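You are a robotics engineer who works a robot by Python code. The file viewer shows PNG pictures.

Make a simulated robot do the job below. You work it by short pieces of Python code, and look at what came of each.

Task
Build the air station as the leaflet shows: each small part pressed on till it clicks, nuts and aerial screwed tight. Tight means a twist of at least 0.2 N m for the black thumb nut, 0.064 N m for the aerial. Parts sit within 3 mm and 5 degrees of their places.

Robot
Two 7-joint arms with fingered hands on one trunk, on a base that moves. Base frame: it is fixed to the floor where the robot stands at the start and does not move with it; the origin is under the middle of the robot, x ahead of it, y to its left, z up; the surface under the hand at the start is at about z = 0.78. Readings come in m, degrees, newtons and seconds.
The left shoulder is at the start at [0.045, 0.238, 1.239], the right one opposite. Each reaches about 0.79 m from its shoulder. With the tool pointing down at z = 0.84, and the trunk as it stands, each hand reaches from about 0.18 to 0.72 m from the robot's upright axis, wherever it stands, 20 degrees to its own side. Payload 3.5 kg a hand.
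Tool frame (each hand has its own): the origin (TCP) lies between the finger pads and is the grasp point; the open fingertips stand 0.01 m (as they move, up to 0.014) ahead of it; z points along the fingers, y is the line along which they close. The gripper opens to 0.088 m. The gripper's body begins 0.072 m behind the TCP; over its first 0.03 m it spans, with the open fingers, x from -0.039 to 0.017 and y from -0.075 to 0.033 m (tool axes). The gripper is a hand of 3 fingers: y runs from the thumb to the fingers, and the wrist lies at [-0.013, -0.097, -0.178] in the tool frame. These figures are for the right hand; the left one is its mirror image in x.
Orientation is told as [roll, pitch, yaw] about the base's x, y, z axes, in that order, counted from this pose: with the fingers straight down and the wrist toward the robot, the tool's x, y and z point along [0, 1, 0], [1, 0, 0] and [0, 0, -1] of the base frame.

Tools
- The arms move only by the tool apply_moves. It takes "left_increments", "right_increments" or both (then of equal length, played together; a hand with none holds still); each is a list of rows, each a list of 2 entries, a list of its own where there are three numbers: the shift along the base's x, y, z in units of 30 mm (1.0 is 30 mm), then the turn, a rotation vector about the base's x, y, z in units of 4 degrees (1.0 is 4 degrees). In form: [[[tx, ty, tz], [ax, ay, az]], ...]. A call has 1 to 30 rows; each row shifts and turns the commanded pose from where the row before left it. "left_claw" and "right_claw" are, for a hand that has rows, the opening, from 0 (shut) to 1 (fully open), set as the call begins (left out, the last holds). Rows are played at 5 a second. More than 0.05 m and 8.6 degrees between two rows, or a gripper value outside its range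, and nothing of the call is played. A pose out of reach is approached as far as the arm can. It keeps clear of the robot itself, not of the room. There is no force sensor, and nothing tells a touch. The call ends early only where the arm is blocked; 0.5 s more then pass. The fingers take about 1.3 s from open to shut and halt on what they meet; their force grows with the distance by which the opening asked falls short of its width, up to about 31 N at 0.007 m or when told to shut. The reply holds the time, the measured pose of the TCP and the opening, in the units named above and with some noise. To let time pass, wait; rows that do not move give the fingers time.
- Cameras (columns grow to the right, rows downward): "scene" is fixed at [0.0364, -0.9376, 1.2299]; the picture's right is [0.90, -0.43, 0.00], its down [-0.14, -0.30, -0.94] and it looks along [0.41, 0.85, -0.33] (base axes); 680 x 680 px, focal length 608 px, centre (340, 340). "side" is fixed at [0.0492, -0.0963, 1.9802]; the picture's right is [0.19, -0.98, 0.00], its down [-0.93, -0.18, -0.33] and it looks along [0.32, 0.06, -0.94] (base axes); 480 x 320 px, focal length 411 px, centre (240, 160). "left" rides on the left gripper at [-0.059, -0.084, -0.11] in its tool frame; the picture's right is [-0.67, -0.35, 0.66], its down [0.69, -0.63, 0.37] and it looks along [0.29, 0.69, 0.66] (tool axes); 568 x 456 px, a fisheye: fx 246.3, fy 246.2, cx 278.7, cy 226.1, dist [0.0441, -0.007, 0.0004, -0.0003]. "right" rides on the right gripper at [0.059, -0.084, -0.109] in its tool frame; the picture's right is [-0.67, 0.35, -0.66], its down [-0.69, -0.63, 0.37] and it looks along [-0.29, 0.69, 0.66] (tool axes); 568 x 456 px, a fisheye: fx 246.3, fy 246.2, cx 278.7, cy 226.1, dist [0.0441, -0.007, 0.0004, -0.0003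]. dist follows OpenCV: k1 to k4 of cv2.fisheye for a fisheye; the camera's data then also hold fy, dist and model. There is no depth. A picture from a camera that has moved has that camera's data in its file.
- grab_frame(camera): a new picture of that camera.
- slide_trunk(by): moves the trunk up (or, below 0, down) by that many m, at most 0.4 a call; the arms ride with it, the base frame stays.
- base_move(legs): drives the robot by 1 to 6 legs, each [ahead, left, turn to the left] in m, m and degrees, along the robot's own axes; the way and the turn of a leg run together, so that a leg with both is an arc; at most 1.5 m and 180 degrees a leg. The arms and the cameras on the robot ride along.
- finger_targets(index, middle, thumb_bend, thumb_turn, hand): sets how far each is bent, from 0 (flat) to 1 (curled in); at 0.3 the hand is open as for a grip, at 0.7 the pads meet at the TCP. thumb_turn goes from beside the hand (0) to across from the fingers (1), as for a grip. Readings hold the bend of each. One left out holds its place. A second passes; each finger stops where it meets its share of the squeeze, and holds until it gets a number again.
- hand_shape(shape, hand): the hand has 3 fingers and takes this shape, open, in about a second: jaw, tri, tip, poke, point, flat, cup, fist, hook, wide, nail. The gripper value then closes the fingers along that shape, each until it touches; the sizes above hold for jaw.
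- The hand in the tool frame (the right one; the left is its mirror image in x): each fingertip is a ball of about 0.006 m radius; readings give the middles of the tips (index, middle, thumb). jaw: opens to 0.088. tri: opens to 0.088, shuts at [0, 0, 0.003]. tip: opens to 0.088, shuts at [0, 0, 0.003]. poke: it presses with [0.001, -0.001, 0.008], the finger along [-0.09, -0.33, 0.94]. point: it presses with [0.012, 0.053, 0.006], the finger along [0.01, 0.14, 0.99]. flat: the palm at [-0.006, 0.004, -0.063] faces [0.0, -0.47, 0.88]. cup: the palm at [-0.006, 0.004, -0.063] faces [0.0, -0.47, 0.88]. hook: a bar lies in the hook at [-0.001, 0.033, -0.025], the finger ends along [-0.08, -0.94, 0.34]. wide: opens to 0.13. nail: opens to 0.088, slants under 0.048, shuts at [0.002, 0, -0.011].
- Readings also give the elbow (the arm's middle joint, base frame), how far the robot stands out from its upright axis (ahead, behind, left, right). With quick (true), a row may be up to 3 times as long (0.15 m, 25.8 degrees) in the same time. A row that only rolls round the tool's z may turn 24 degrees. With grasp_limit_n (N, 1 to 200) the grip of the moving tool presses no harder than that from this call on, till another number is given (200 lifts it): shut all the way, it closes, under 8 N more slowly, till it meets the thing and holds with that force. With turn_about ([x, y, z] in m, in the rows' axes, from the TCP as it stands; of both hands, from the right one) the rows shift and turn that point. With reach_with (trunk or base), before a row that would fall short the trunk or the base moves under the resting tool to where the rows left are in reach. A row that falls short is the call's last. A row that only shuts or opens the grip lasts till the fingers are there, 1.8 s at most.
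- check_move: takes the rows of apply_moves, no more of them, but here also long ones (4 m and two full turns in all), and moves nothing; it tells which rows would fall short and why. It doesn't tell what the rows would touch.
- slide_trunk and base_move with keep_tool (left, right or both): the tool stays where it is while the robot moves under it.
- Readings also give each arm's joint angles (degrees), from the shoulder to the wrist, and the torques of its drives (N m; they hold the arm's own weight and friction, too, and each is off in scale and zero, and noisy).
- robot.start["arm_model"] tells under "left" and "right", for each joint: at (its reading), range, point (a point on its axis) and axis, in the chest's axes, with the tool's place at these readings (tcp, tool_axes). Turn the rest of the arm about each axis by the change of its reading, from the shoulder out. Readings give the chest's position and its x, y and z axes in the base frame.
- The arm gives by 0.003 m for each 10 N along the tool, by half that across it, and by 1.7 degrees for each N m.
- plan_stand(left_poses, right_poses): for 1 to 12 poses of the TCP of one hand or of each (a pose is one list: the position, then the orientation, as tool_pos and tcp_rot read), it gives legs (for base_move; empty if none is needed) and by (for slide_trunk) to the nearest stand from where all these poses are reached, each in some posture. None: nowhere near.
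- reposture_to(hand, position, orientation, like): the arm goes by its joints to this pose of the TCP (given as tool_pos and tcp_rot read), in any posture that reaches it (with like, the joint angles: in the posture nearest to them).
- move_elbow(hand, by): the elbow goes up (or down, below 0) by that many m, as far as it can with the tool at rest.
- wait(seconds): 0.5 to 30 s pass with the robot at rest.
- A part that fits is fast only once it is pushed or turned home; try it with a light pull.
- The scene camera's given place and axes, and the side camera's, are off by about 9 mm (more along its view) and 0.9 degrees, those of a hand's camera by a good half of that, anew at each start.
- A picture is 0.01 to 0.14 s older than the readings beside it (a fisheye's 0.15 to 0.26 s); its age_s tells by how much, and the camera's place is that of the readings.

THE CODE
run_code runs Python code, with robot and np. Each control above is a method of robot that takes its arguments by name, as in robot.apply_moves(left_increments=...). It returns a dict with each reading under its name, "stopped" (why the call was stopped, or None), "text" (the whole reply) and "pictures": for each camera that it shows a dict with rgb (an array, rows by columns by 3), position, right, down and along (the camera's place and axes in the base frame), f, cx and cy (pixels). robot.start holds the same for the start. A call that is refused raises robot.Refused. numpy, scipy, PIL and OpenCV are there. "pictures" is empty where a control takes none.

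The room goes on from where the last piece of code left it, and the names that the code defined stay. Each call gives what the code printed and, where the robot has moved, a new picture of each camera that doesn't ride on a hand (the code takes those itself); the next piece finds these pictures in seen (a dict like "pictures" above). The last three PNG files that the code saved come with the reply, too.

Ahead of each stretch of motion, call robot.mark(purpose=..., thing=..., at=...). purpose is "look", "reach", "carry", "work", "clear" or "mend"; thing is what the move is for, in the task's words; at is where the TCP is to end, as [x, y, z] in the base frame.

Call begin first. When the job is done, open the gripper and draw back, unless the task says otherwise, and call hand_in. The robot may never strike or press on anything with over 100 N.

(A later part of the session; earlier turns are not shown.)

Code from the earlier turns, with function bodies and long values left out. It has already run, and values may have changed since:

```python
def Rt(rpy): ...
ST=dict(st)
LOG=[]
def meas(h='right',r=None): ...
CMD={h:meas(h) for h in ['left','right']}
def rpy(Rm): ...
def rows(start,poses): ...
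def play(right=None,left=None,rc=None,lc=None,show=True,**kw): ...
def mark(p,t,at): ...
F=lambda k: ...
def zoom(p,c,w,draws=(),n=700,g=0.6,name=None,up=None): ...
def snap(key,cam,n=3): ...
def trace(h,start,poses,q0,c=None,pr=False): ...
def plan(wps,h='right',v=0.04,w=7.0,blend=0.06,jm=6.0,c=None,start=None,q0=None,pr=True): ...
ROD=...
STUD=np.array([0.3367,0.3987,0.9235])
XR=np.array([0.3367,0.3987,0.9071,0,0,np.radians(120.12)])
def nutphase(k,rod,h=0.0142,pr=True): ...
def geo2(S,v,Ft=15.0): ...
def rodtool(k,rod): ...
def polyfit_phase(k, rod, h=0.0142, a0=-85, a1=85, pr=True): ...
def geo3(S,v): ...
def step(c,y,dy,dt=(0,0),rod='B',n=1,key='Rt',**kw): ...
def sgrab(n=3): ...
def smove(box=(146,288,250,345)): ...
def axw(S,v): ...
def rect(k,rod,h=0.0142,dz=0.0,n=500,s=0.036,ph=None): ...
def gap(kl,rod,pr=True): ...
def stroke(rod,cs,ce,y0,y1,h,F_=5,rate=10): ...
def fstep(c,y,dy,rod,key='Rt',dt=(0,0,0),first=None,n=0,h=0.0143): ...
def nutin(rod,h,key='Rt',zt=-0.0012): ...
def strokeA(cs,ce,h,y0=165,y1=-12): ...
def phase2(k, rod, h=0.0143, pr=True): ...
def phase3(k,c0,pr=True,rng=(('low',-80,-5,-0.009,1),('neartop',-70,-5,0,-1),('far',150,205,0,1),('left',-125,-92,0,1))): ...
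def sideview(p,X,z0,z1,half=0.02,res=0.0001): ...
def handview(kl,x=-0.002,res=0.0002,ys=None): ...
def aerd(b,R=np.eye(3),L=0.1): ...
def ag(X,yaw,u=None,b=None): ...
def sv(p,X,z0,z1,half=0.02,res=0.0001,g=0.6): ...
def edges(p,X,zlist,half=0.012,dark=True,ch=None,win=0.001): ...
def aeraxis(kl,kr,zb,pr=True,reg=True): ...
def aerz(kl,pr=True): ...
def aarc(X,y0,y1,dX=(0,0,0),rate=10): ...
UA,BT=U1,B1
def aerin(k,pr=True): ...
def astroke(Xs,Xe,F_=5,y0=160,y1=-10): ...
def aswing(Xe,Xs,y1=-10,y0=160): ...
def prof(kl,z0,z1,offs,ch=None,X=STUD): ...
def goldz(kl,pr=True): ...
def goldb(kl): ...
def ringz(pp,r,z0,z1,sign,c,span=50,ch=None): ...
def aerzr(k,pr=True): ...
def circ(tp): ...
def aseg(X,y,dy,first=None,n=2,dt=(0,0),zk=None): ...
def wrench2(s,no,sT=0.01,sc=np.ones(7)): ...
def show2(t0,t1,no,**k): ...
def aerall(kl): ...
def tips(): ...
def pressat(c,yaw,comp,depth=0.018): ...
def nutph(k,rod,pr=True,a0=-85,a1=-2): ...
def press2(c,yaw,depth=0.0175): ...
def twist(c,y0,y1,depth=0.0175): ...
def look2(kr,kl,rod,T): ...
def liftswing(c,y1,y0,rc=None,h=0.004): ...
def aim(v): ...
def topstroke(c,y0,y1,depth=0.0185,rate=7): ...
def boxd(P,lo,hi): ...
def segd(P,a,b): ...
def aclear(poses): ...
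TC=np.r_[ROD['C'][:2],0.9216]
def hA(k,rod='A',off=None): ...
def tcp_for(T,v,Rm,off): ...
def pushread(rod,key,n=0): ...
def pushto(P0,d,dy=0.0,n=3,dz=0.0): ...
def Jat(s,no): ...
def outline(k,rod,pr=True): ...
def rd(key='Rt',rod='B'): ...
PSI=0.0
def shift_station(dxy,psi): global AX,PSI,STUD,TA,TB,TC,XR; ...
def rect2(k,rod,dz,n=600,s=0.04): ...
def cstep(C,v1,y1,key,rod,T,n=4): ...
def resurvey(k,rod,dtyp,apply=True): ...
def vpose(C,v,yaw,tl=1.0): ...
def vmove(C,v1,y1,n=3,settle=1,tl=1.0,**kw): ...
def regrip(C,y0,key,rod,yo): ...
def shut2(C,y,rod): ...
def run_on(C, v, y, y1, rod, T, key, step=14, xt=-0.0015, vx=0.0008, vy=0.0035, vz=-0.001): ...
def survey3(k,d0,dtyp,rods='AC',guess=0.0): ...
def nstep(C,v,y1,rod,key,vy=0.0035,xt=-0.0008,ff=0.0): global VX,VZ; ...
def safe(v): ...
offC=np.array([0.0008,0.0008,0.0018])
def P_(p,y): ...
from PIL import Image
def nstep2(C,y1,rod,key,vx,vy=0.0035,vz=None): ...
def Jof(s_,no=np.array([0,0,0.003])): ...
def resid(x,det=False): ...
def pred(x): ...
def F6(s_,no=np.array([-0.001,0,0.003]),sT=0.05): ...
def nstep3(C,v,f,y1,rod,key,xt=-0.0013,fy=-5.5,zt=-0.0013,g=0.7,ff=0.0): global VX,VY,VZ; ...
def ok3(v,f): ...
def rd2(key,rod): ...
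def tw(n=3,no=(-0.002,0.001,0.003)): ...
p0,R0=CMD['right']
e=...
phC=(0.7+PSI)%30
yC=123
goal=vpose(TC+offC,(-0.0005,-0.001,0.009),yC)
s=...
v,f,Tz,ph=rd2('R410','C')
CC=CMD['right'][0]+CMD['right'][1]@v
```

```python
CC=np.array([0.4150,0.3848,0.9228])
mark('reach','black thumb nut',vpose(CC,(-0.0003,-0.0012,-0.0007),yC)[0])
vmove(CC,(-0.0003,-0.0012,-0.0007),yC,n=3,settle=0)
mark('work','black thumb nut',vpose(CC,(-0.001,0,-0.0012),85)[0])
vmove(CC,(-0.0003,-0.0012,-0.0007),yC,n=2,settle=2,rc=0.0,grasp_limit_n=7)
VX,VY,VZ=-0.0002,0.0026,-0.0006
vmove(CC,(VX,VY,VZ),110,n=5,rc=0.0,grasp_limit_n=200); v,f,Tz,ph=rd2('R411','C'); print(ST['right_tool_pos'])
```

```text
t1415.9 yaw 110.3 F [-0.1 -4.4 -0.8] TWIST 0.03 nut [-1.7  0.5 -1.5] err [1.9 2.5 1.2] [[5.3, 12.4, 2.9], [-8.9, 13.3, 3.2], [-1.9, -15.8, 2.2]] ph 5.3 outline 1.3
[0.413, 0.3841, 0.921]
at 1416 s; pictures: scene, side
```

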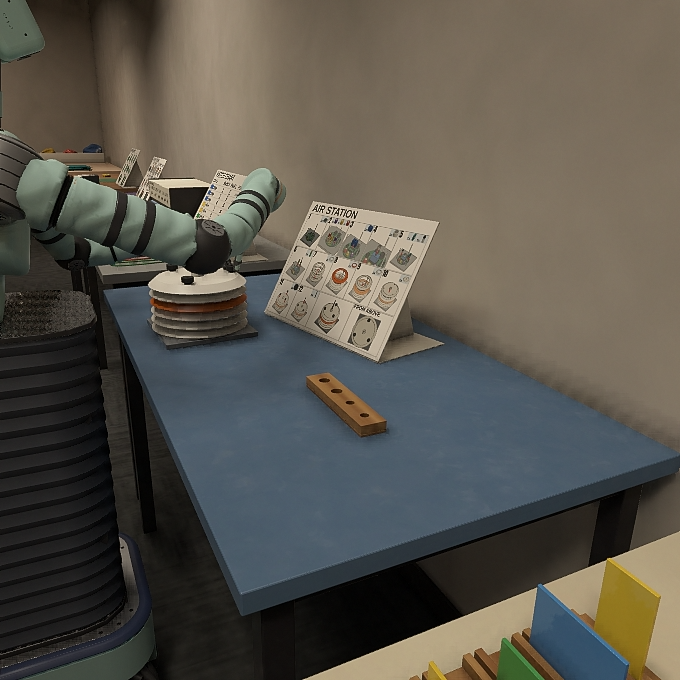

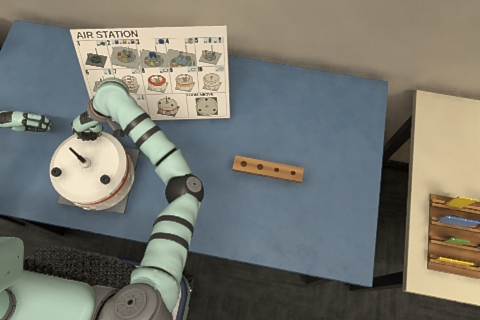

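```python
def quickstroke(C,y1,vx,vy=0.0026,vz=-0.0004,n=5,what='black thumb nut'):
    mark('work',what,vpose(C,(-0.001,0,-0.0012),y1)[0])
    vmove(C,(vx,vy,vz),y1,n=n,settle=0); s_=LOG[-1]; slip=s_['right_fingertips'][2][1]>-0.011
    if not slip:
        mark('clear',what,vpose(C,(-0.001,-0.001,0.0),y1+1)[0])
        vmove(C,(-0.001,-0.0005,-0.0003),y1+1.5,n=2,settle=1,rc=0.38)
    Ff,lv,t7,a=F6(s_,np.array([-0.002,0.001,0.003])); print('end yaw',s_['right_tcp_rot'][2],'F',Ff.round(1),'TWIST %.2f'%((t7/1.03-lv)/a),(np.array(s_['right_fingertips'])*1000).round(1).tolist(),'slip',slip)
    return slip
slip=quickstroke(CC,82,0.0009)
v,f,Tz,ph=rd2('R412','C'); outline('R412','C'); smove()
```

```text
end yaw 82.6 F [-6.3 -2.9 -1.6] TWIST 0.31 [[7.8, 10.9, 3.0], [-13.1, 13.1, 3.6], [-7.9, -13.6, 0.7]] slip False
t1418.5 yaw 83.5 F [ 0.1 -0.2 -0.1] TWIST 0.01 nut [-1.7  0.8 -2.6] err [ 0.8 -1.3  2.9] [[7.0, 22.1, 2.8], [-12.1, 21.2, 3.5], [-3.1, -24.1, 2.5]] ph 7.1 outline 2.7
R412 n 80 phase 2.7 rest [ 1.34  0.05 12.85 10.59] rms 0.16
   station shift in scene picture, mm [-0.01  0.21]
at 1418 s; pictures: scene, side
```

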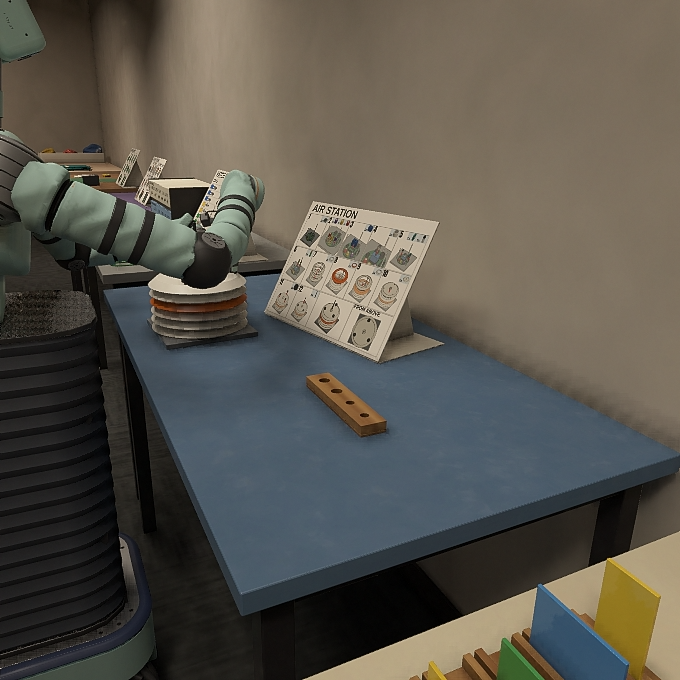

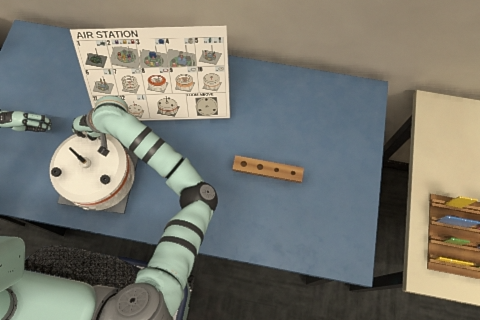

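```python
snap('L226','left',n=8)
ims=[zoom(F(k),np.r_[STUD[:2],0.945],0.07,(),n=600,g=0.55)['rgb'] for k in ('R410','R412','L226')]
Image.fromarray(np.hstack(ims)).save('/tmp/a.png')
for k in ('R410','R412','R409'): aerin(k)
print(UA,BT)
print(np.round(STUD,4), XR)
```

```text
aerial in tool [ 68.7  39.2 -25.1] lateral -0.1
   aerial in tool [ 75.8 -10.4 -42. ] lateral -0.1
   aerial in tool [-76.6 -11.5 -17.2] lateral 0.0
[ 0.  0. -1.] [-0.0023  0.0003  0.0349]
[0.3373 0.3803 0.9235] [0.3373 0.3803 0.9071 0.     0.     2.1387]
at 1418 s; pictures: a.png
```

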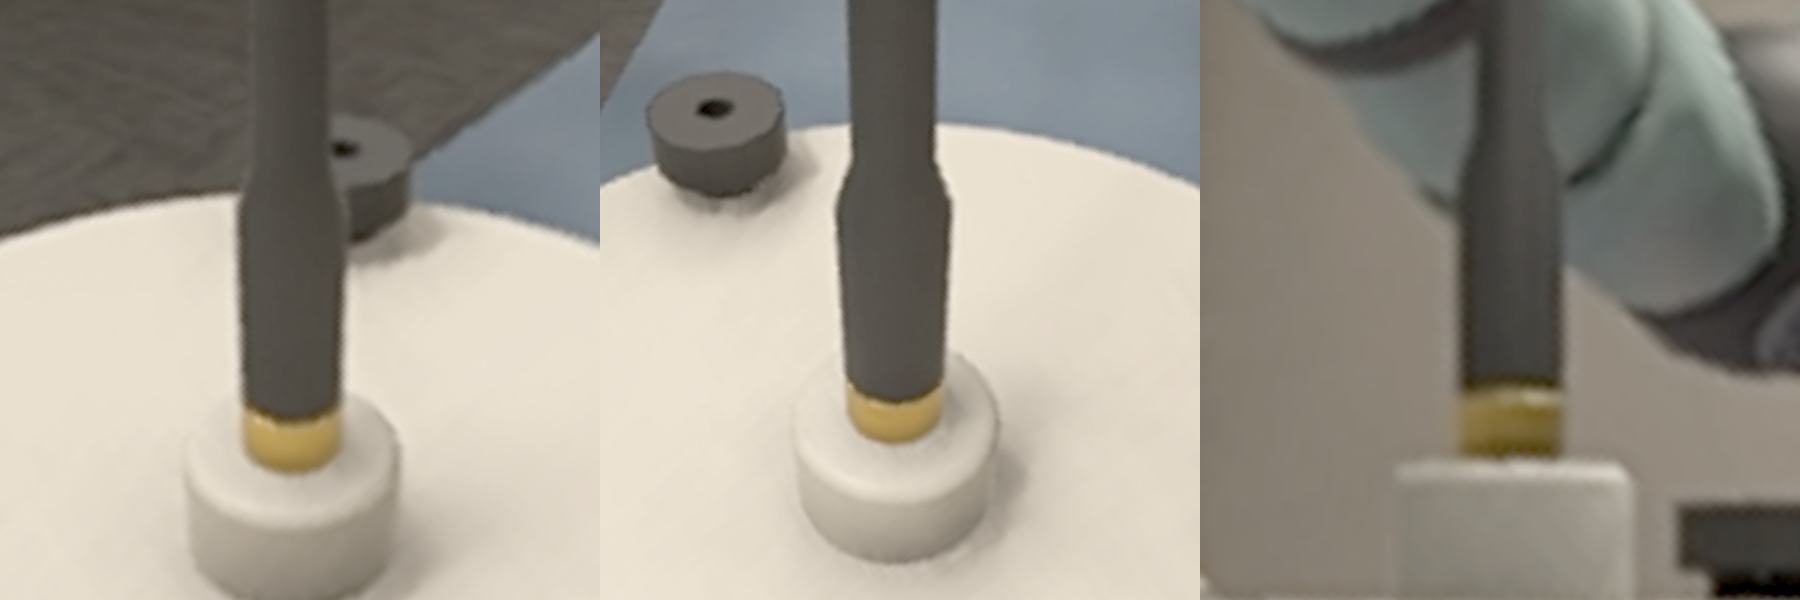

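```python
aerall('L226')
XA=np.r_[STUD[:2]+[0.0006,0.0002],0.9592]       # aerial axis at grip height, command frame
def U_(p,y,v=(-0.002,0.0,0.0)): return vpose(np.array(p,float),v,y,0.0)
wps=[P_((0.412,0.384,0.955),86),U_((0.385,0.3825,0.985),92),U_((0.352,0.381,0.99),94),U_(np.r_[XA[:2],0.988],105),U_(XA+[0,0,0.012],140),U_(XA,150)]
s=plan(wps,blend=0.02,w=8)
for p,Rm in s:
    q=Rm.T@(np.r_[STUD[:2],1.0235]-p); q2=Rm.T@(np.r_[STUD[:2],0.955]-p); qc=Rm.T@(TC-p)
    print('yaw %.0f'%rpy(Rm)[2],'tip',(q*1000).round(0),'base',(q2*1000).round(0),'nut',(qc*1000).round(0))
Q,E=trace('right',s[-1],[U_(XA,y) for y in range(140,-11,-10)],plan.q,None); print(Q[::3].round(0),E[:,0].max())
```

```text
L226 gold 24.80 (24.74 24.60) tip 115.30 roof 908.80
rows 14 q2 max 26 q range [68, 16, -49, 75, 97, -124, -32] [80, 26, -43, 99, 146, -85, 12] end [80, 16, -49, 75, 146, -124, -32] ikerr 0.0001 elbow z min 1.02 end el [0.29 0.1  1.07]
yaw 84 tip [ 75.  -7. -89.] base [ 75. -11. -21.] nut [-2. -1. 13.]
yaw 87 tip [ 70.  -5. -68.] base [70. -8.  0.] nut [-7. -0. 34.]
yaw 91 tip [ 52.  -1. -46.] base [52. -2. 22.] nut [-26.   1.  56.]
yaw 93 tip [ 28.   0. -36.] base [28.  0. 33.] nut [-49.   1.  66.]
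yaw 97 tip [ 11.   1. -34.] base [11.  1. 34.] nut [-67.  -4.  68.]
yaw 103 tip [  4.   1. -35.] base [ 4.  1. 34.] nut [-73. -12.  67.]
yaw 109 tip [  1.   1. -37.] base [ 1.  1. 32.] nut [-74. -20.  65.]
yaw 115 tip [ -1.   0. -39.] base [-1.  0. 29.] nut [-73. -29.  63.]
yaw 122 tip [ -1.   0. -43.] base [-1.  0. 25.] nut [-70. -37.  59.]
yaw 128 tip [ -1.   0. -48.] base [-1.  0. 20.] nut [-65. -44.  54.]
yaw 136 tip [ -1.   0. -53.] base [-1.  0. 16.] nut [-59. -52.  49.]
yaw 143 tip [ -1.   0. -57.] base [-1.  0. 11.] nut [-52. -59.  45.]
yaw 148 tip [ -2.   0. -62.] base [-2.  0.  7.] nut [-47. -63.  40.]
yaw 150 tip [ -2.   0. -64.] base [-2.  0.  4.] nut [-44. -64.  38.]
[[  80.   16.  -49.   75.  146. -124.  -32.]
 [  73.   22.  -46.   91.  125. -104.  -12.]
 [  70.   26.  -47.  105.  103.  -92.   18.]
 [  72.   28.  -52.  114.   84.  -94.   58.]
 [  78.   26.  -60.  117.   80. -112.  103.]
 [  90.   21.  -70.  112.   96. -132.  150.]] 7.080166751187479e-06
at 1418 s; pictures: none, as the robot has not moved
```

```python
mark('reach','aerial',s[-1][0])
play(right=s+[s[-1]],rc=0.38)
snap('R413','right',n=8); v,Rm=aerin('R413'); print(F6(LOG[-1])[0].round(1),tips()); smove()
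snap('L227','left',n=8); aerall('L227')
Image.fromarray(np.hstack([zoom(F('R413'),np.r_[STUD[:2],0.955],0.09,(),n=700,g=0.6)['rgb'],zoom(F('L227'),np.r_[STUD[:2],0.98],0.15,(),n=700,g=0.6)['rgb']])).save('/tmp/a.png')
```

```text
t1421.8 right [0.3364 0.3792 0.9578] [ -0.1  -0.3 149.7] err mm [-0.5  0.4 -1.4] w 0.0341 q [80, 16, -49, 76, 146, -123, -32] el [0.29, 0.1, 1.07]
   aerial in tool [-2.3  1.  -2.4] lateral -0.2
[-1.8 -0.1  0.3] [[4.5, 23.2, 3.4], [-9.3, 22.8, 3.9], [-0.6, -23.3, 2.9]]
   station shift in scene picture, mm [0.27 0.13]
L227 gold 24.93 (24.88 24.73) tip 116.31 roof 908.62
at 1422 s; pictures: scene, side, a.png
```

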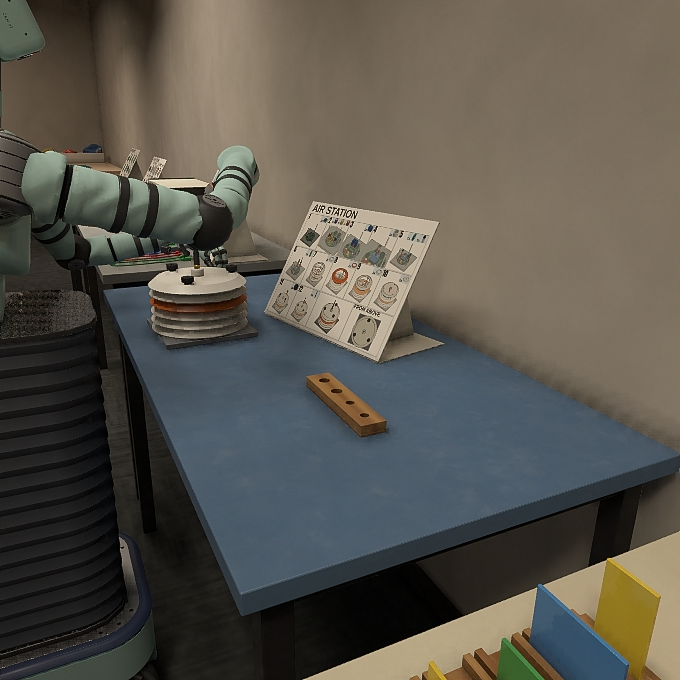

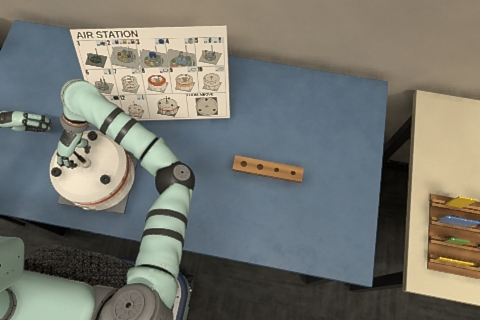

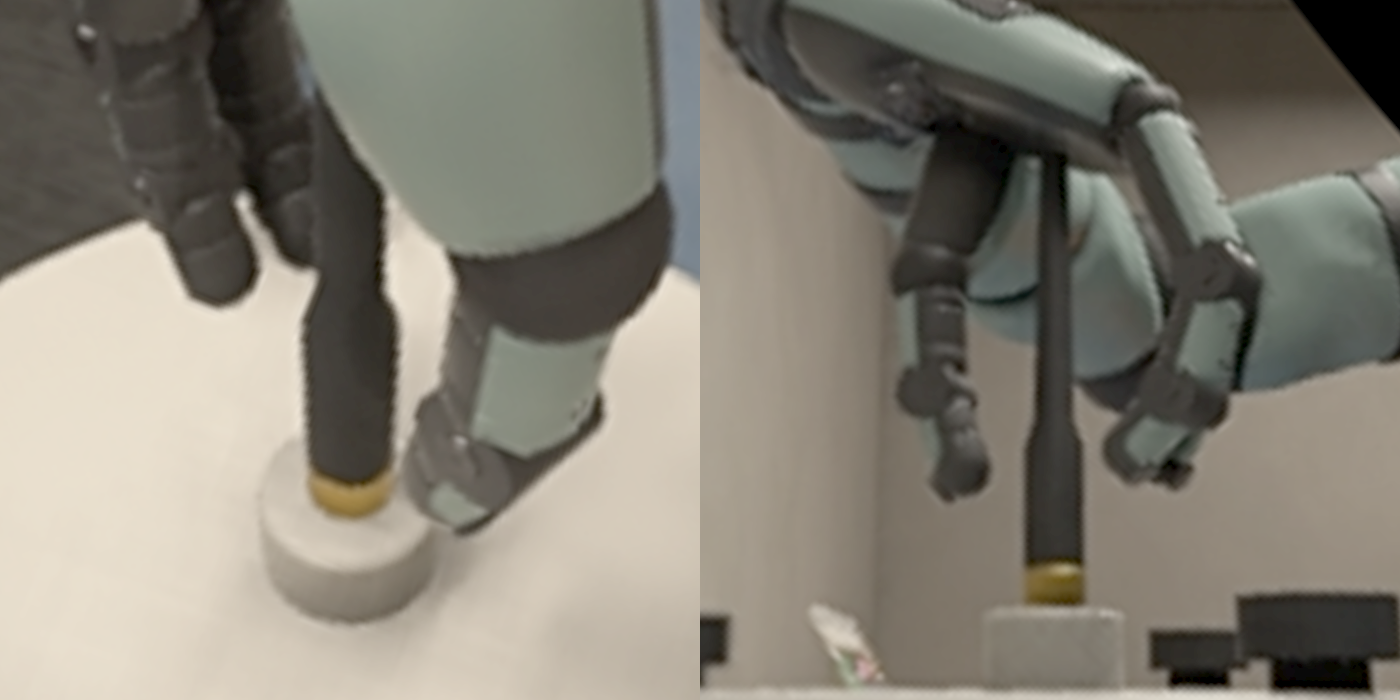

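```python
SREF=sgrab()
XA=XA+CMD['right'][1]@np.array([-0.0002,0.0007,0])
def rda(key,kl=None):
    s_=LOG[-1]; snap(key,'right',n=6); v,Rm=aerin(key,pr=False); Ff,lv,t7,a=F6(s_,np.array([-0.002,0.001,0.003])); Tz=(t7/1.03-lv)/a
    print('t%.1f yaw %.1f'%(ST['time'],ST['right_tcp_rot'][2]),'F',Ff.round(1),'TWIST %.2f (t7 %.2f)'%(Tz,t7),'aerial',(v[:2]*1000).round(1),'err',(Rm.T@(meas()[0]-CMD['right'][0])*1000).round(1),tips())
    if kl: snap(kl,'left',n=8); aerall(kl)
    return v,Ff,Tz
mark('work','aerial',vpose(XA,(-0.002,0,0),20,0)[0])
vmove(XA,(-0.0018,0.0003,0),150,n=2,settle=4,tl=0,rc=0.0,grasp_limit_n=7); print(tips(),F6(LOG[-1])[0].round(1))
vmove(XA,(-0.0014,0.0028,0),128,n=5,tl=0,rc=0.0,grasp_limit_n=200); v,f,Tz=rda('R414','L228')
```

```text
[[6.2, 8.1, 4.9], [-10.0, 6.0, 3.5], [-0.1, -11.2, 1.3]] [-0.2 -2.9 -0.3]
t1425.8 yaw 128.1 F [ 0.9 -4.6  0.2] TWIST 0.05 (t7 0.03) aerial [1.1 3.5] err [1.2 3.9 1.8] [[5.4, 5.4, 3.2], [-10.0, 6.0, 3.5], [-1.4, -9.1, 2.2]]
L228 gold 24.77 (24.86 24.61) tip 116.42 roof 908.35
at 1426 s; pictures: scene, side
```

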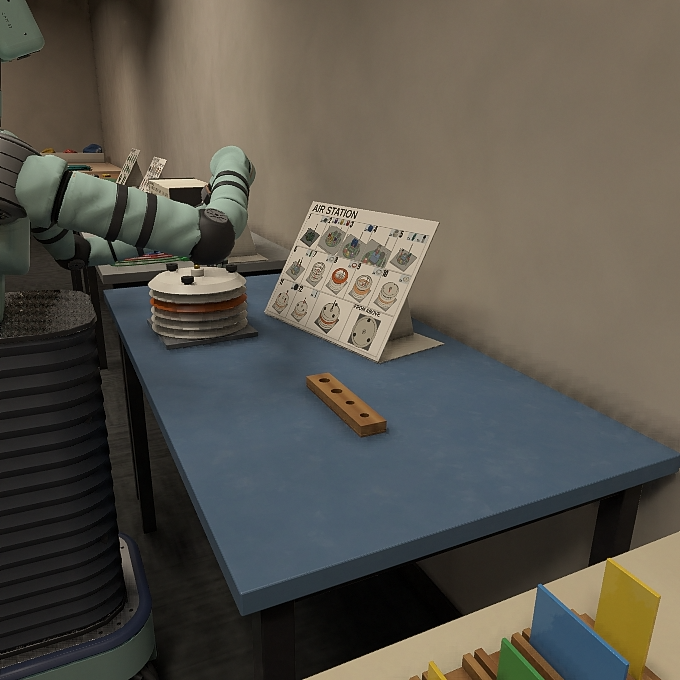

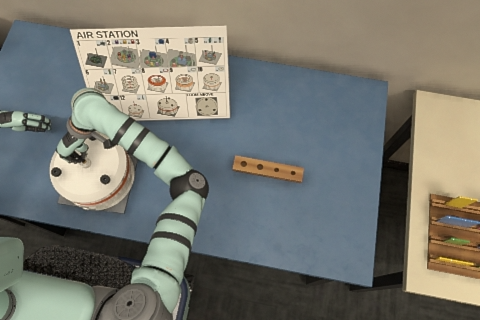

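```python
AVX,AVY=-0.0014,0.0024
def rdb(kl=None):
    s_=LOG[-1]; Ff,lv,t7,a=F6(s_,np.array([-0.002,0.001,0.003])); Tz=(t7/1.03-lv)/a; c,r_=circ(ST['right_fingertips']); Rm=Rt(ST['right_tcp_rot'])
    print('t%.1f yaw %.1f'%(ST['time'],ST['right_tcp_rot'][2]),'F',Ff.round(1),'TWIST %.2f (t7 %.2f)'%(Tz,t7),'centre',(np.array(c)*1000).round(1),'err',(Rm.T@(meas()[0]-CMD['right'][0])*1000).round(1),tips())
    if kl: snap(kl,'left',n=8); aerall(kl)
    return Ff,Tz
def astep(f,y1,kl=None,fx=-1.5,fy=-3.5):
    global AVX,AVY
    AVX=float(np.clip(AVX+0.0002*(f[0]-fx),-0.004,0.002)); AVY=float(np.clip(AVY+0.0002*(f[1]-fy),0.0,0.005))
    y0=rpy(CMD['right'][1])[2]; mark('work','aerial',vpose(XA,(-0.002,0,0),y1,0)[0]); vmove(XA,(AVX,AVY,0),y1,n=int(abs(y0-y1)/8+1.7),settle=0,tl=0); print('  cmd',round(AVX*1000,1),round(AVY*1000,1)); return rdb(kl)
def aok(f): th=ST['right_fingertips'][2]; return th[1]<-0.006 and -0.0052<th[0]<0.0015 and np.hypot(*f[:2])<9
f,Tz=astep(f,103,'L229')
if aok(f): f,Tz=astep(f,78,'L230')
smove()
```

```text
cmd -0.9 2.2
t1427.0 yaw 103.1 F [-1.7 -4.1 -0.9] TWIST 0.05 (t7 -0.04) centre [-2.5  0.1] err [2.3 2.4 1.9] [[5.4, 5.4, 3.2], [-10.0, 6.0, 3.5], [-1.4, -9.3, 0.9]]
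L229 gold 24.73 (24.79 24.57) tip 116.32 roof 908.38
  cmd -1.0 2.1
t1428.2 yaw 78.1 F [-4.6 -2.3  0.9] TWIST 0.07 (t7 -0.11) centre [-2.7  1.5] err [2.1 0.8 0.8] [[6.2, 5.6, 3.3], [-10.5, 7.5, 4.2], [-1.5, -8.2, 1.0]]
L230 gold 24.79 (24.63 24.53) tip 118.66 roof 908.50
   station shift in scene picture, mm [-0.08  0.19]
at 1428 s; pictures: scene, side
```

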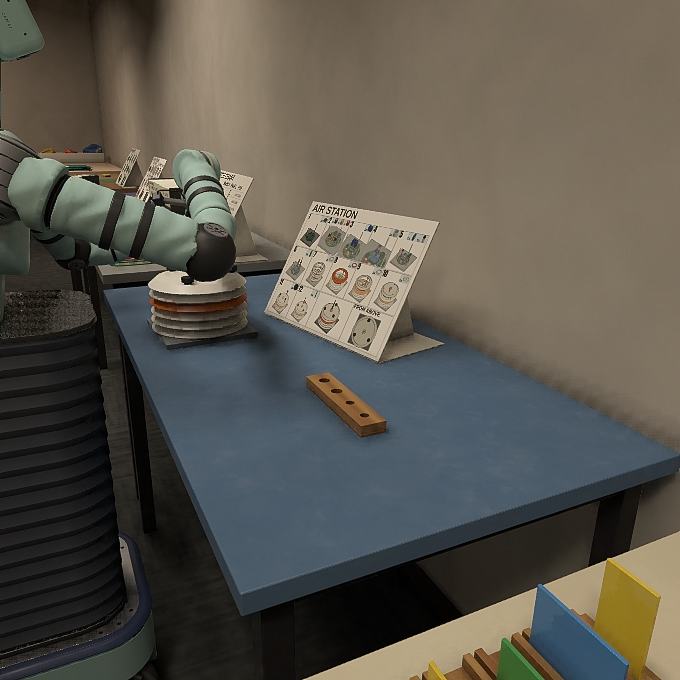

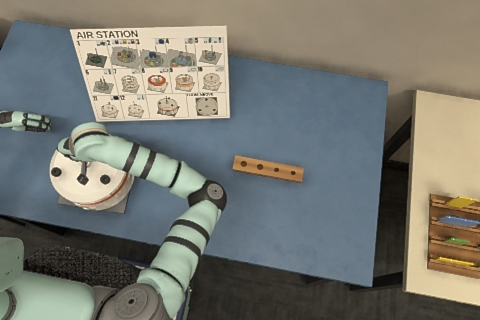

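```python
f,Tz=astep(f,54,'L231',fx=-4.5)
if aok(f): f,Tz=astep(f,30,'L232',fx=-4.5)
smove()
```

```text
cmd -1.0 2.3
t1429.4 yaw 54.2 F [-5.7 -1.5 -1.4] TWIST 0.07 (t7 -0.13) centre [-3.2  2.1] err [ 1.8 -0.8  2.9] [[6.0, 3.3, 1.9], [-10.9, 7.4, 5.1], [-6.4, -6.7, -0.1]]
L231 gold 24.51 (24.31 24.57) tip 119.49 roof 908.33
   station shift in scene picture, mm [-0.53  0.16]
at 1429 s; pictures: scene, side
```

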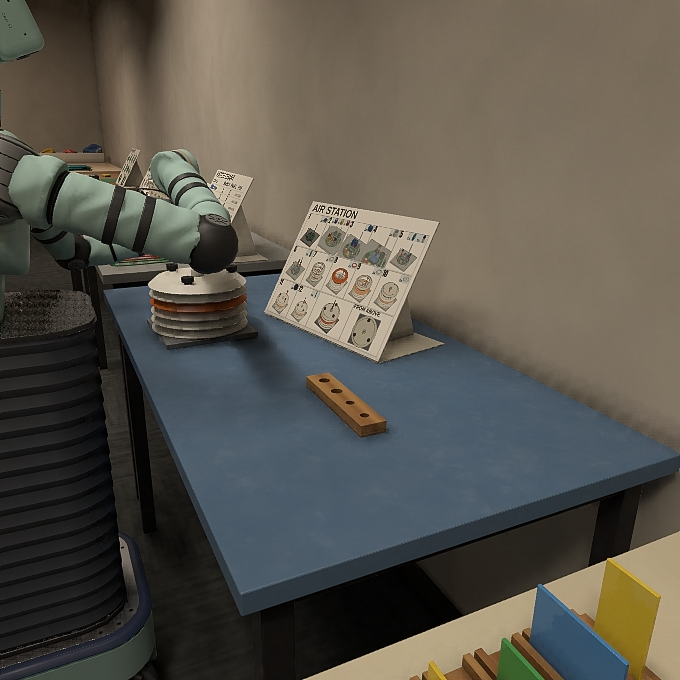

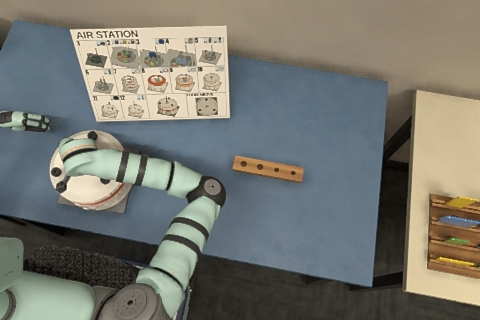

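```python
mark('reach','aerial',vpose(XA,(-0.002,0.0005,0),105,0)[0])
vmove(XA,(-0.0022,0.0015,0),56,n=2,settle=1,tl=0,rc=0.28); print(tips(),F6(LOG[-1])[0].round(1))
vmove(XA,(-0.002,0.0003,0),105,n=7,settle=2,tl=0)
snap('R415','right',n=8); v,Rm=aerin('R415'); rdb('L232'); smove()
Image.fromarray(np.hstack([zoom(F('R415'),np.r_[STUD[:2],0.955],0.09,(),n=700,g=0.6)['rgb'],zoom(F('L232'),np.r_[STUD[:2],0.98],0.15,(),n=700,g=0.6)['rgb']])).save('/tmp/a.png')
```

```text
[[6.1, 19.0, 2.3], [-10.8, 20.5, 3.6], [-1.1, -19.3, 2.1]] [-0.3 -0.4 -0.3]
   aerial in tool [-2.3  1.5 -3.6] lateral -1.4
t1432.4 yaw 104.9 F [-0.4  0.8  0.7] TWIST 0.01 (t7 -0.00) centre [-2.8  0.3] err [ 0.3 -0.3  2. ] [[4.0, 18.3, 3.8], [-10.5, 17.9, 3.4], [-1.1, -18.8, 2.3]]
L232 gold 24.80 (24.78 24.46) tip 119.29 roof 908.60
   station shift in scene picture, mm [0.04 0.15]
at 1432 s; pictures: scene, side, a.png
```

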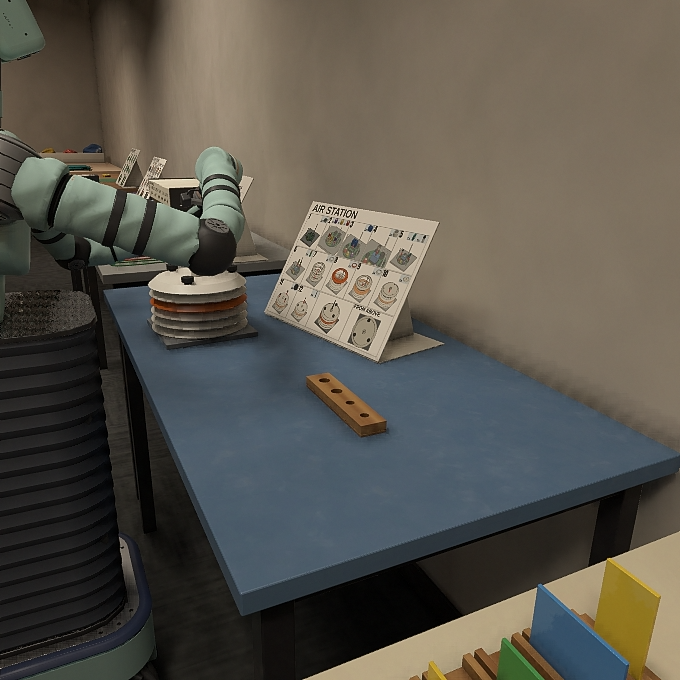

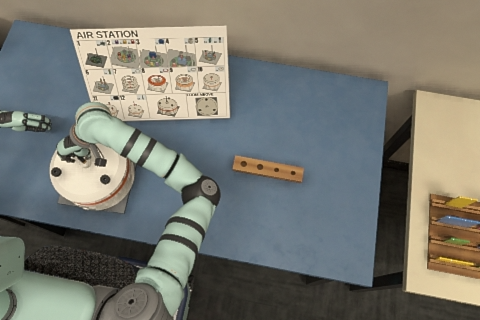

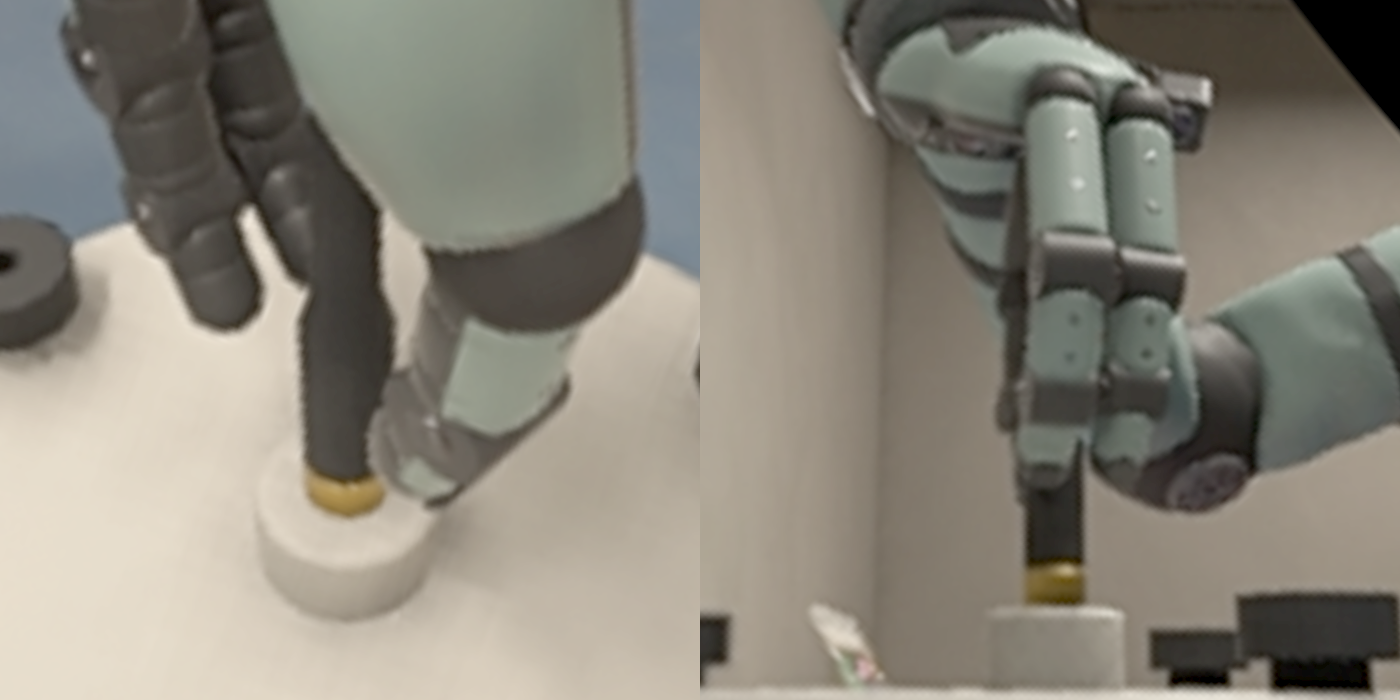

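```python
def astroke2(y0,steps,vx0=-0.0014,vx1=-0.0004,vy=0.0026,thmax=-0.0048):
    mark('work','aerial',vpose(XA,(-0.002,0,0),y0-sum(steps),0)[0])
    vmove(XA,(-0.002,0.0003,0),y0,n=2,settle=3,tl=0,rc=0.0,grasp_limit_n=7); rec=[LOG[-1]]; y=y0; slip=False
    for i,d in enumerate(steps):
        y-=d; vx=vx0+(vx1-vx0)*min(1,i/1.5)
        vmove(XA,(vx,vy,0),y,n=4 if i==0 else 3,settle=0,tl=0,**(dict(rc=0.0,grasp_limit_n=200) if i==0 else {})); rec.append(LOG[-1])
        th=LOG[-1]['right_fingertips'][2]; slip=th[1]>-0.004
        if slip or th[0]<thmax or th[0]>0.002: break
    if not slip:
        mark('clear','aerial',vpose(XA,(-0.002,0,0),y,0)[0]); vmove(XA,(-0.0022,0.0012,0),y+1.5,n=2,settle=1,tl=0,rc=0.3)
    for s_ in rec:
        Ff,lv,t7,a=F6(s_,np.array([-0.002,0.001,0.003])); print('t%.1f yaw %.1f'%(s_['time'],s_['right_tcp_rot'][2]),'F',Ff.round(1),'TWIST %.2f (t7 %.2f)'%((t7/1.03-lv)/a,t7),(np.array(s_['right_fingertips'])*1000).round(1).tolist())
    return slip,y
slip,y=astroke2(105,[14,11,11,11,11,11]); print(slip,y); rdb('L233'); smove()
```

```text
t1434.9 yaw 104.7 F [-0.6 -1.7 -0. ] TWIST 0.05 (t7 0.01) [[4.7, 7.4, 2.9], [-8.8, 8.0, 4.1], [-0.1, -11.5, 1.7]]
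t1436.2 yaw 91.0 F [-6.1  1.7 -2. ] TWIST -0.01 (t7 -0.17) [[5.5, -2.3, 1.3], [-10.9, 9.4, 3.7], [-1.4, -5.9, 1.0]]
t1437.3 yaw 80.2 F [-6.7  1.2 -1.1] TWIST 0.10 (t7 -0.11) [[5.2, -5.0, 0.1], [-10.1, 9.2, 5.0], [-2.5, -6.5, 1.4]]
t1438.4 yaw 69.1 F [-8.1  0.4 -2.5] TWIST 0.08 (t7 -0.17) [[5.2, -5.0, 0.1], [-10.4, 9.6, 4.9], [-3.6, -6.4, 0.8]]
t1439.5 yaw 58.1 F [-1.1  6.5  0.6] TWIST 0.01 (t7 0.03) [[3.7, -7.8, -0.3], [-9.2, -3.0, -0.1], [-2.9, -3.3, -0.7]]
True 58
t1439.5 yaw 58.1 F [-1.1  6.5  0.6] TWIST 0.01 (t7 0.03) centre [ -6.7 -15.9] err [ 0.5 -3.9  1.2] [[3.7, -7.8, -0.3], [-9.2, -3.0, -0.1], [-2.9, -3.3, -0.7]]
L233 gold 24.73 (24.77 24.55) tip 118.93 roof 908.37
   station shift in scene picture, mm [-0.46  0.14]
at 1439 s; pictures: scene, side
```

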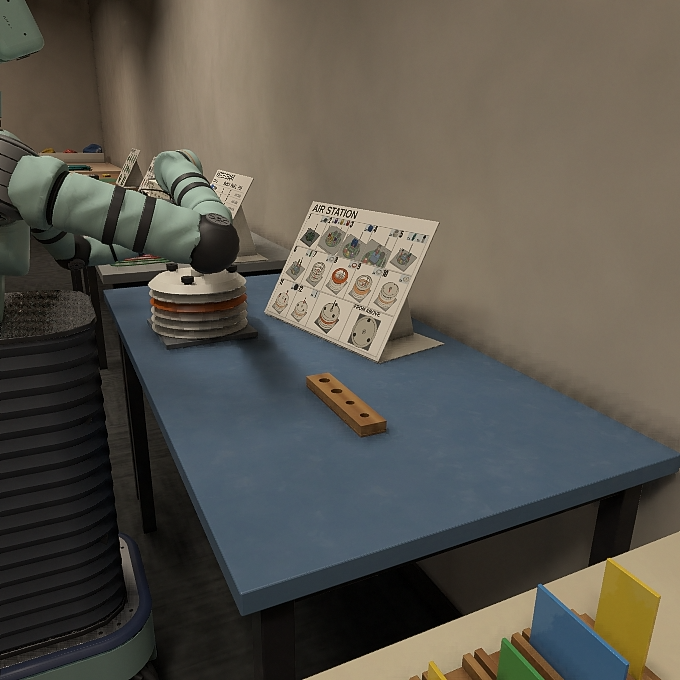

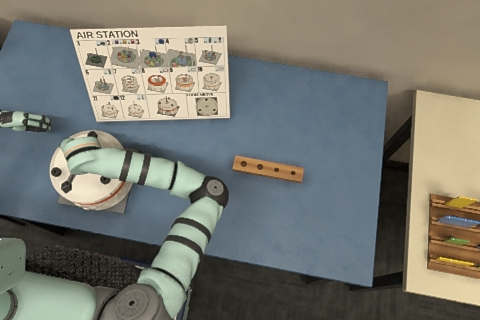

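```python
snap('R416','right',n=8)
Image.fromarray(np.hstack([zoom(F('R416'),np.r_[STUD[:2],0.955],0.09,(),n=800,g=0.55)['rgb'],zoom(F('L233'),np.r_[STUD[:2],0.97],0.13,(),n=800,g=0.55)['rgb']])).save('/tmp/a.png')
p,Rm=meas(); print((Rm.T@(np.r_[STUD[:2],p[2]]-p)*1000).round(1), ST['right_bend'], ST['right_gripper_width'])
```

```text
[-1.2  5.8 -0. ] [0.74, 0.74, 0.68, 1.0] 0.0
at 1439 s; pictures: a.png
```

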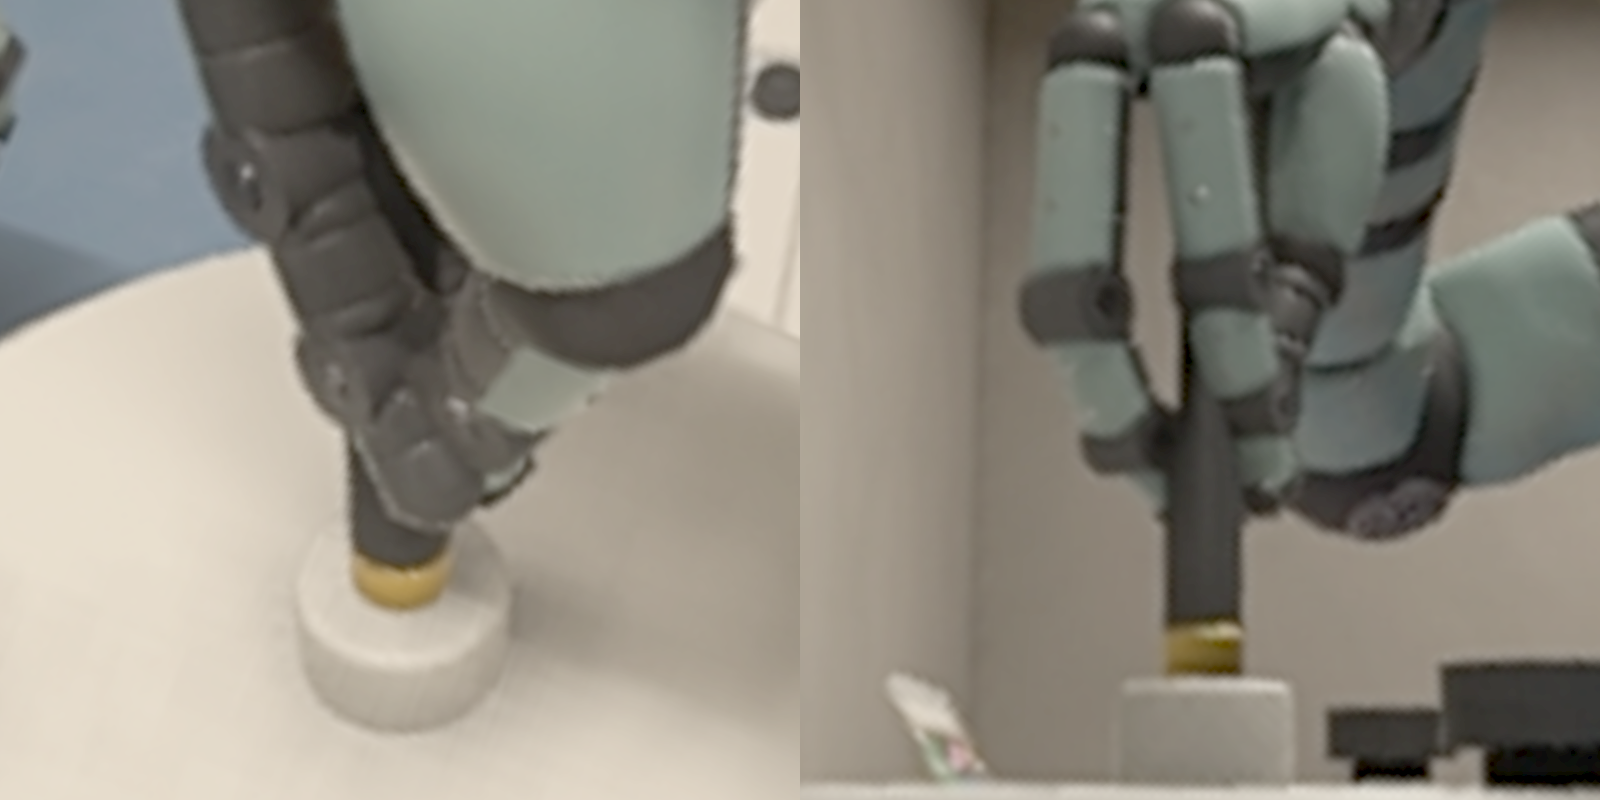

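```python
mark('clear','aerial',vpose(XA,(-0.002,0.0005,0),58,0)[0])
vmove(XA,(-0.0018,0.0012,-0.0005),58,n=3,settle=3,tl=0,rc=0.38); print(tips(),F6(LOG[-1])[0].round(1))
snap('R417','right',n=8); v,Rm=aerin('R417'); smove()
def SR(h,al):
    h=np.radians(h); a=np.radians(al); z=np.array([np.cos(h)*np.cos(a),np.sin(h)*np.cos(a),-np.sin(a)]); x=np.array([np.cos(h)*np.sin(a),np.sin(h)*np.sin(a),np.cos(a)]); return np.stack([x,np.cross(z,x),z],1)
def spose(X,h,al,v=(0,0,0.0015)): Rm=SR(h,al); return (np.array(X,float)-Rm@np.array(v),Rm)
XS=np.r_[XA[:2],0.9535]
print(np.abs(SR(148,90)-CMD['right'][1]).max())
for h0,al in ((148,20),(135,20),(148,30)):
    seq=[spose(XS+[0,0,0.008],148+(h0-148)*u,90+(al-90)*u) for u in np.linspace(0,1,15)[1:]]+[spose(XS,h,al) for h in np.arange(h0,69,-5)]
    Q,E=trace('right',CMD['right'],seq,ST['right_joint angles'],None); print(h0,al); print(np.c_[Q.round(0),E.round(3)][::3])
```

```text
[[4.8, 22.9, 3.6], [-8.6, 22.7, 3.8], [-0.1, -23.7, 2.8]] [0.2 0.6 0.3]
   aerial in tool [-1.2  1.4 -4.1] lateral 0.0
   station shift in scene picture, mm [-0.4   0.14]
1.1102230246251565e-16
148 20
Traceback (most recent call last):
  File "code596", line 12, in <module>
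    Q,E=trace('right',CMD['right'],seq,ST['right_joint angles'],None); print(h0,al); print(np.c_[Q.round(0),E.round(3)][::3])
                                                                                           ~~~~~^^^^^^^^^^^^^^^^^^^^^^^
ValueError: all the input array dimensions except for the concatenation axis must match exactly, but along dimension 0, the array at index 0 has size 31 and the array at index 1 has size 30
at 1442 s; pictures: scene, side
```

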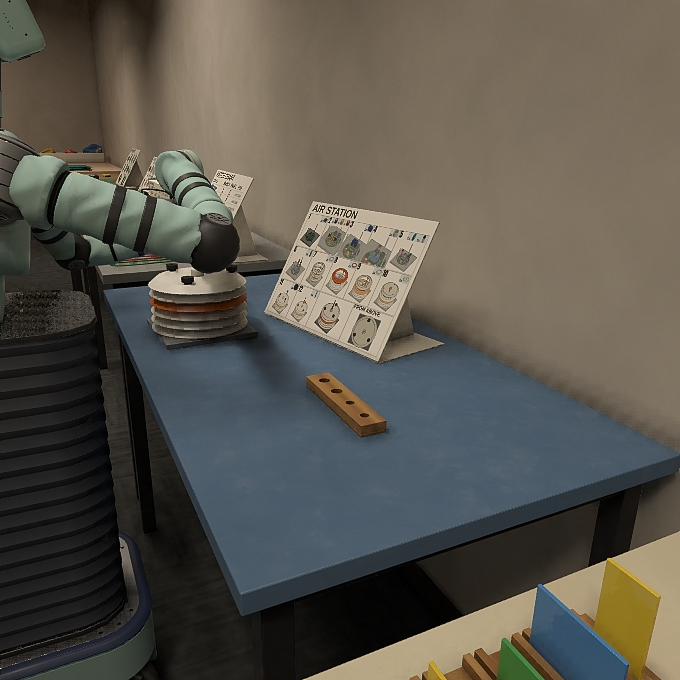

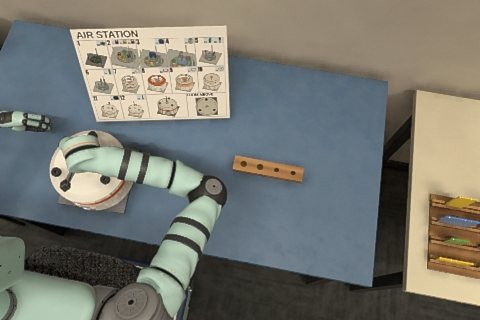

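```python
np.set_printoptions(suppress=True,linewidth=160)
for h0,al in ((148,20),(130,20),(140,30)):
    tags=[(148+(h0-148)*u,90+(al-90)*u) for u in np.linspace(0,1,15)[1:]]+[(h,al) for h in np.arange(h0,59,-5)]
    seq=[spose(XS,h,a) for h,a in tags]
    Q,E=trace('right',CMD['right'],seq,ST['right_joint angles'],None); print(h0,al); print(np.c_[np.round(tags),Q[1:].round(0),E.round(3)][1::3])
    print(robot.check_move(right_increments=rows(CMD['right'],seq[:30]))['text'][:300])
```

```text
148 20
[[148.     80.     69.     29.    -49.    111.     89.    -89.     56.      0.      0.27    0.011   1.029]
 [148.     65.     64.     29.    -45.    105.     99.    -84.     48.      0.      0.259   0.003   1.01 ]
 [148.     50.     60.     28.    -41.     98.    111.    -81.     42.      0.      0.247   0.002   0.99 ]
 [148.     35.     56.     25.    -38.     91.    122.    -81.     37.      0.      0.235   0.008   0.97 ]
 [148.     20.     52.     22.    -35.     83.    134.    -82.     34.      0.      0.223   0.018   0.951]
 [138.     20.     47.     25.    -34.     93.    122.    -71.     39.      0.      0.202  -0.002   0.935]
 [123.     20.     40.     27.    -34.    106.    100.    -56.     53.      0.      0.171  -0.024   0.917]
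 [108.     20.     32.     25.    -33.    117.     71.    -53.     75.      0.      0.135  -0.022   0.891]
 [ 93.     20.     23.     15.    -32.    125.     45.    -61.     90.      0.      0.084   0.019   0.856]
 [ 78.     20.     13.      3.    -34.    129.     22.    -67.     97.      0.      0.028   0.08    0.838]
 [ 63.     20.      4.     -8.    -40.    129.     -5.    -66.    104.      0.     -0.022   0.135   0.841]]
every row is in reach
right fingertips at the last pose, as now bent (base frame): [[0.36, 0.378, 0.955], [0.359, 0.373, 0.942], [0.315, 0.389, 0.951]]
130 20
[[145.     80.     69.     29.    -50.    112.     87.    -90.     59.      0.      0.27    0.011   1.029]
 [142.     65.     63.     30.    -45.    109.     93.    -83.     57.      0.      0.256  -0.002   1.007]
 [138.     50.     57.     29.    -40.    106.     99.    -77.     54.      0.      0.236  -0.01    0.98 ]
 [134.     35.     49.     28.    -36.    103.    104.    -71.     51.      0.      0.211  -0.013   0.95 ]
 [130.     20.     42.     24.    -32.    100.    110.    -65.     46.      0.      0.181  -0.009   0.918]
 [120.     20.     37.     25.    -32.    109.     94.    -57.     57.      0.      0.159  -0.018   0.906]
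 [105.     20.     29.     21.    -31.    119.     66.    -56.     77.      0.      0.12   -0.007   0.878]
 [ 90.     20.     20.     11.    -30.    126.     42.    -63.     90.      0.      0.067   0.039   0.848]
 [ 75.     20.     10.     -2.    -34.    129.     17.    -67.     96.      0.      0.01    0.1     0.837]
 [ 60.     20.      2.    -10.    -42.    128.    -10.    -66.    106.      0.     -0.031   0.146   0.844]]
every row is in reach
right fingertips at the last pose, as now bent (base frame): [[0.359, 0.373, 0.955], [0.357, 0.369, 0.942], [0.317, 0.394, 0.951]]
140 30
[[147.     81.     69.     29.    -50.    112.     87.    -90.     58.      0.      0.271   0.012   1.031]
 [145.     69.     65.     29.    -46.    108.     94.    -85.     54.      0.      0.26    0.003   1.014]
 [143.     56.     60.     29.    -42.    104.    101.    -80.     50.      0.      0.248  -0.003   0.994]
 [142.     43.     55.     28.    -39.    100.    109.    -77.     46.      0.      0.233  -0.005   0.972]
 [140.     30.     51.     26.    -35.     96.    116.    -74.     42.      0.      0.216  -0.003   0.95 ]
 [130.     30.     46.     28.    -35.    104.    103.    -66.     52.      0.      0.199  -0.018   0.938]
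 [115.     30.     40.     28.    -35.    115.     78.    -61.     73.      0.      0.172  -0.027   0.919]
 [100.     30.     33.     22.    -34.    124.     55.    -68.     93.      0.      0.139  -0.006   0.888]
 [ 85.     30.     26.     13.    -36.    130.     34.    -80.    106.      0.      0.101   0.036   0.86 ]
 [ 70.     30.     20.      2.    -41.    131.     14.    -88.    115.      0.      0.062   0.087   0.845]]
every row is in reach
right fingertips at the last pose, as now bent (base frame): [[0.36, 0.375, 0.955], [0.357, 0.369, 0.943], [0.316, 0.392, 0.951]]
at 1442 s; pictures: scene, side
```

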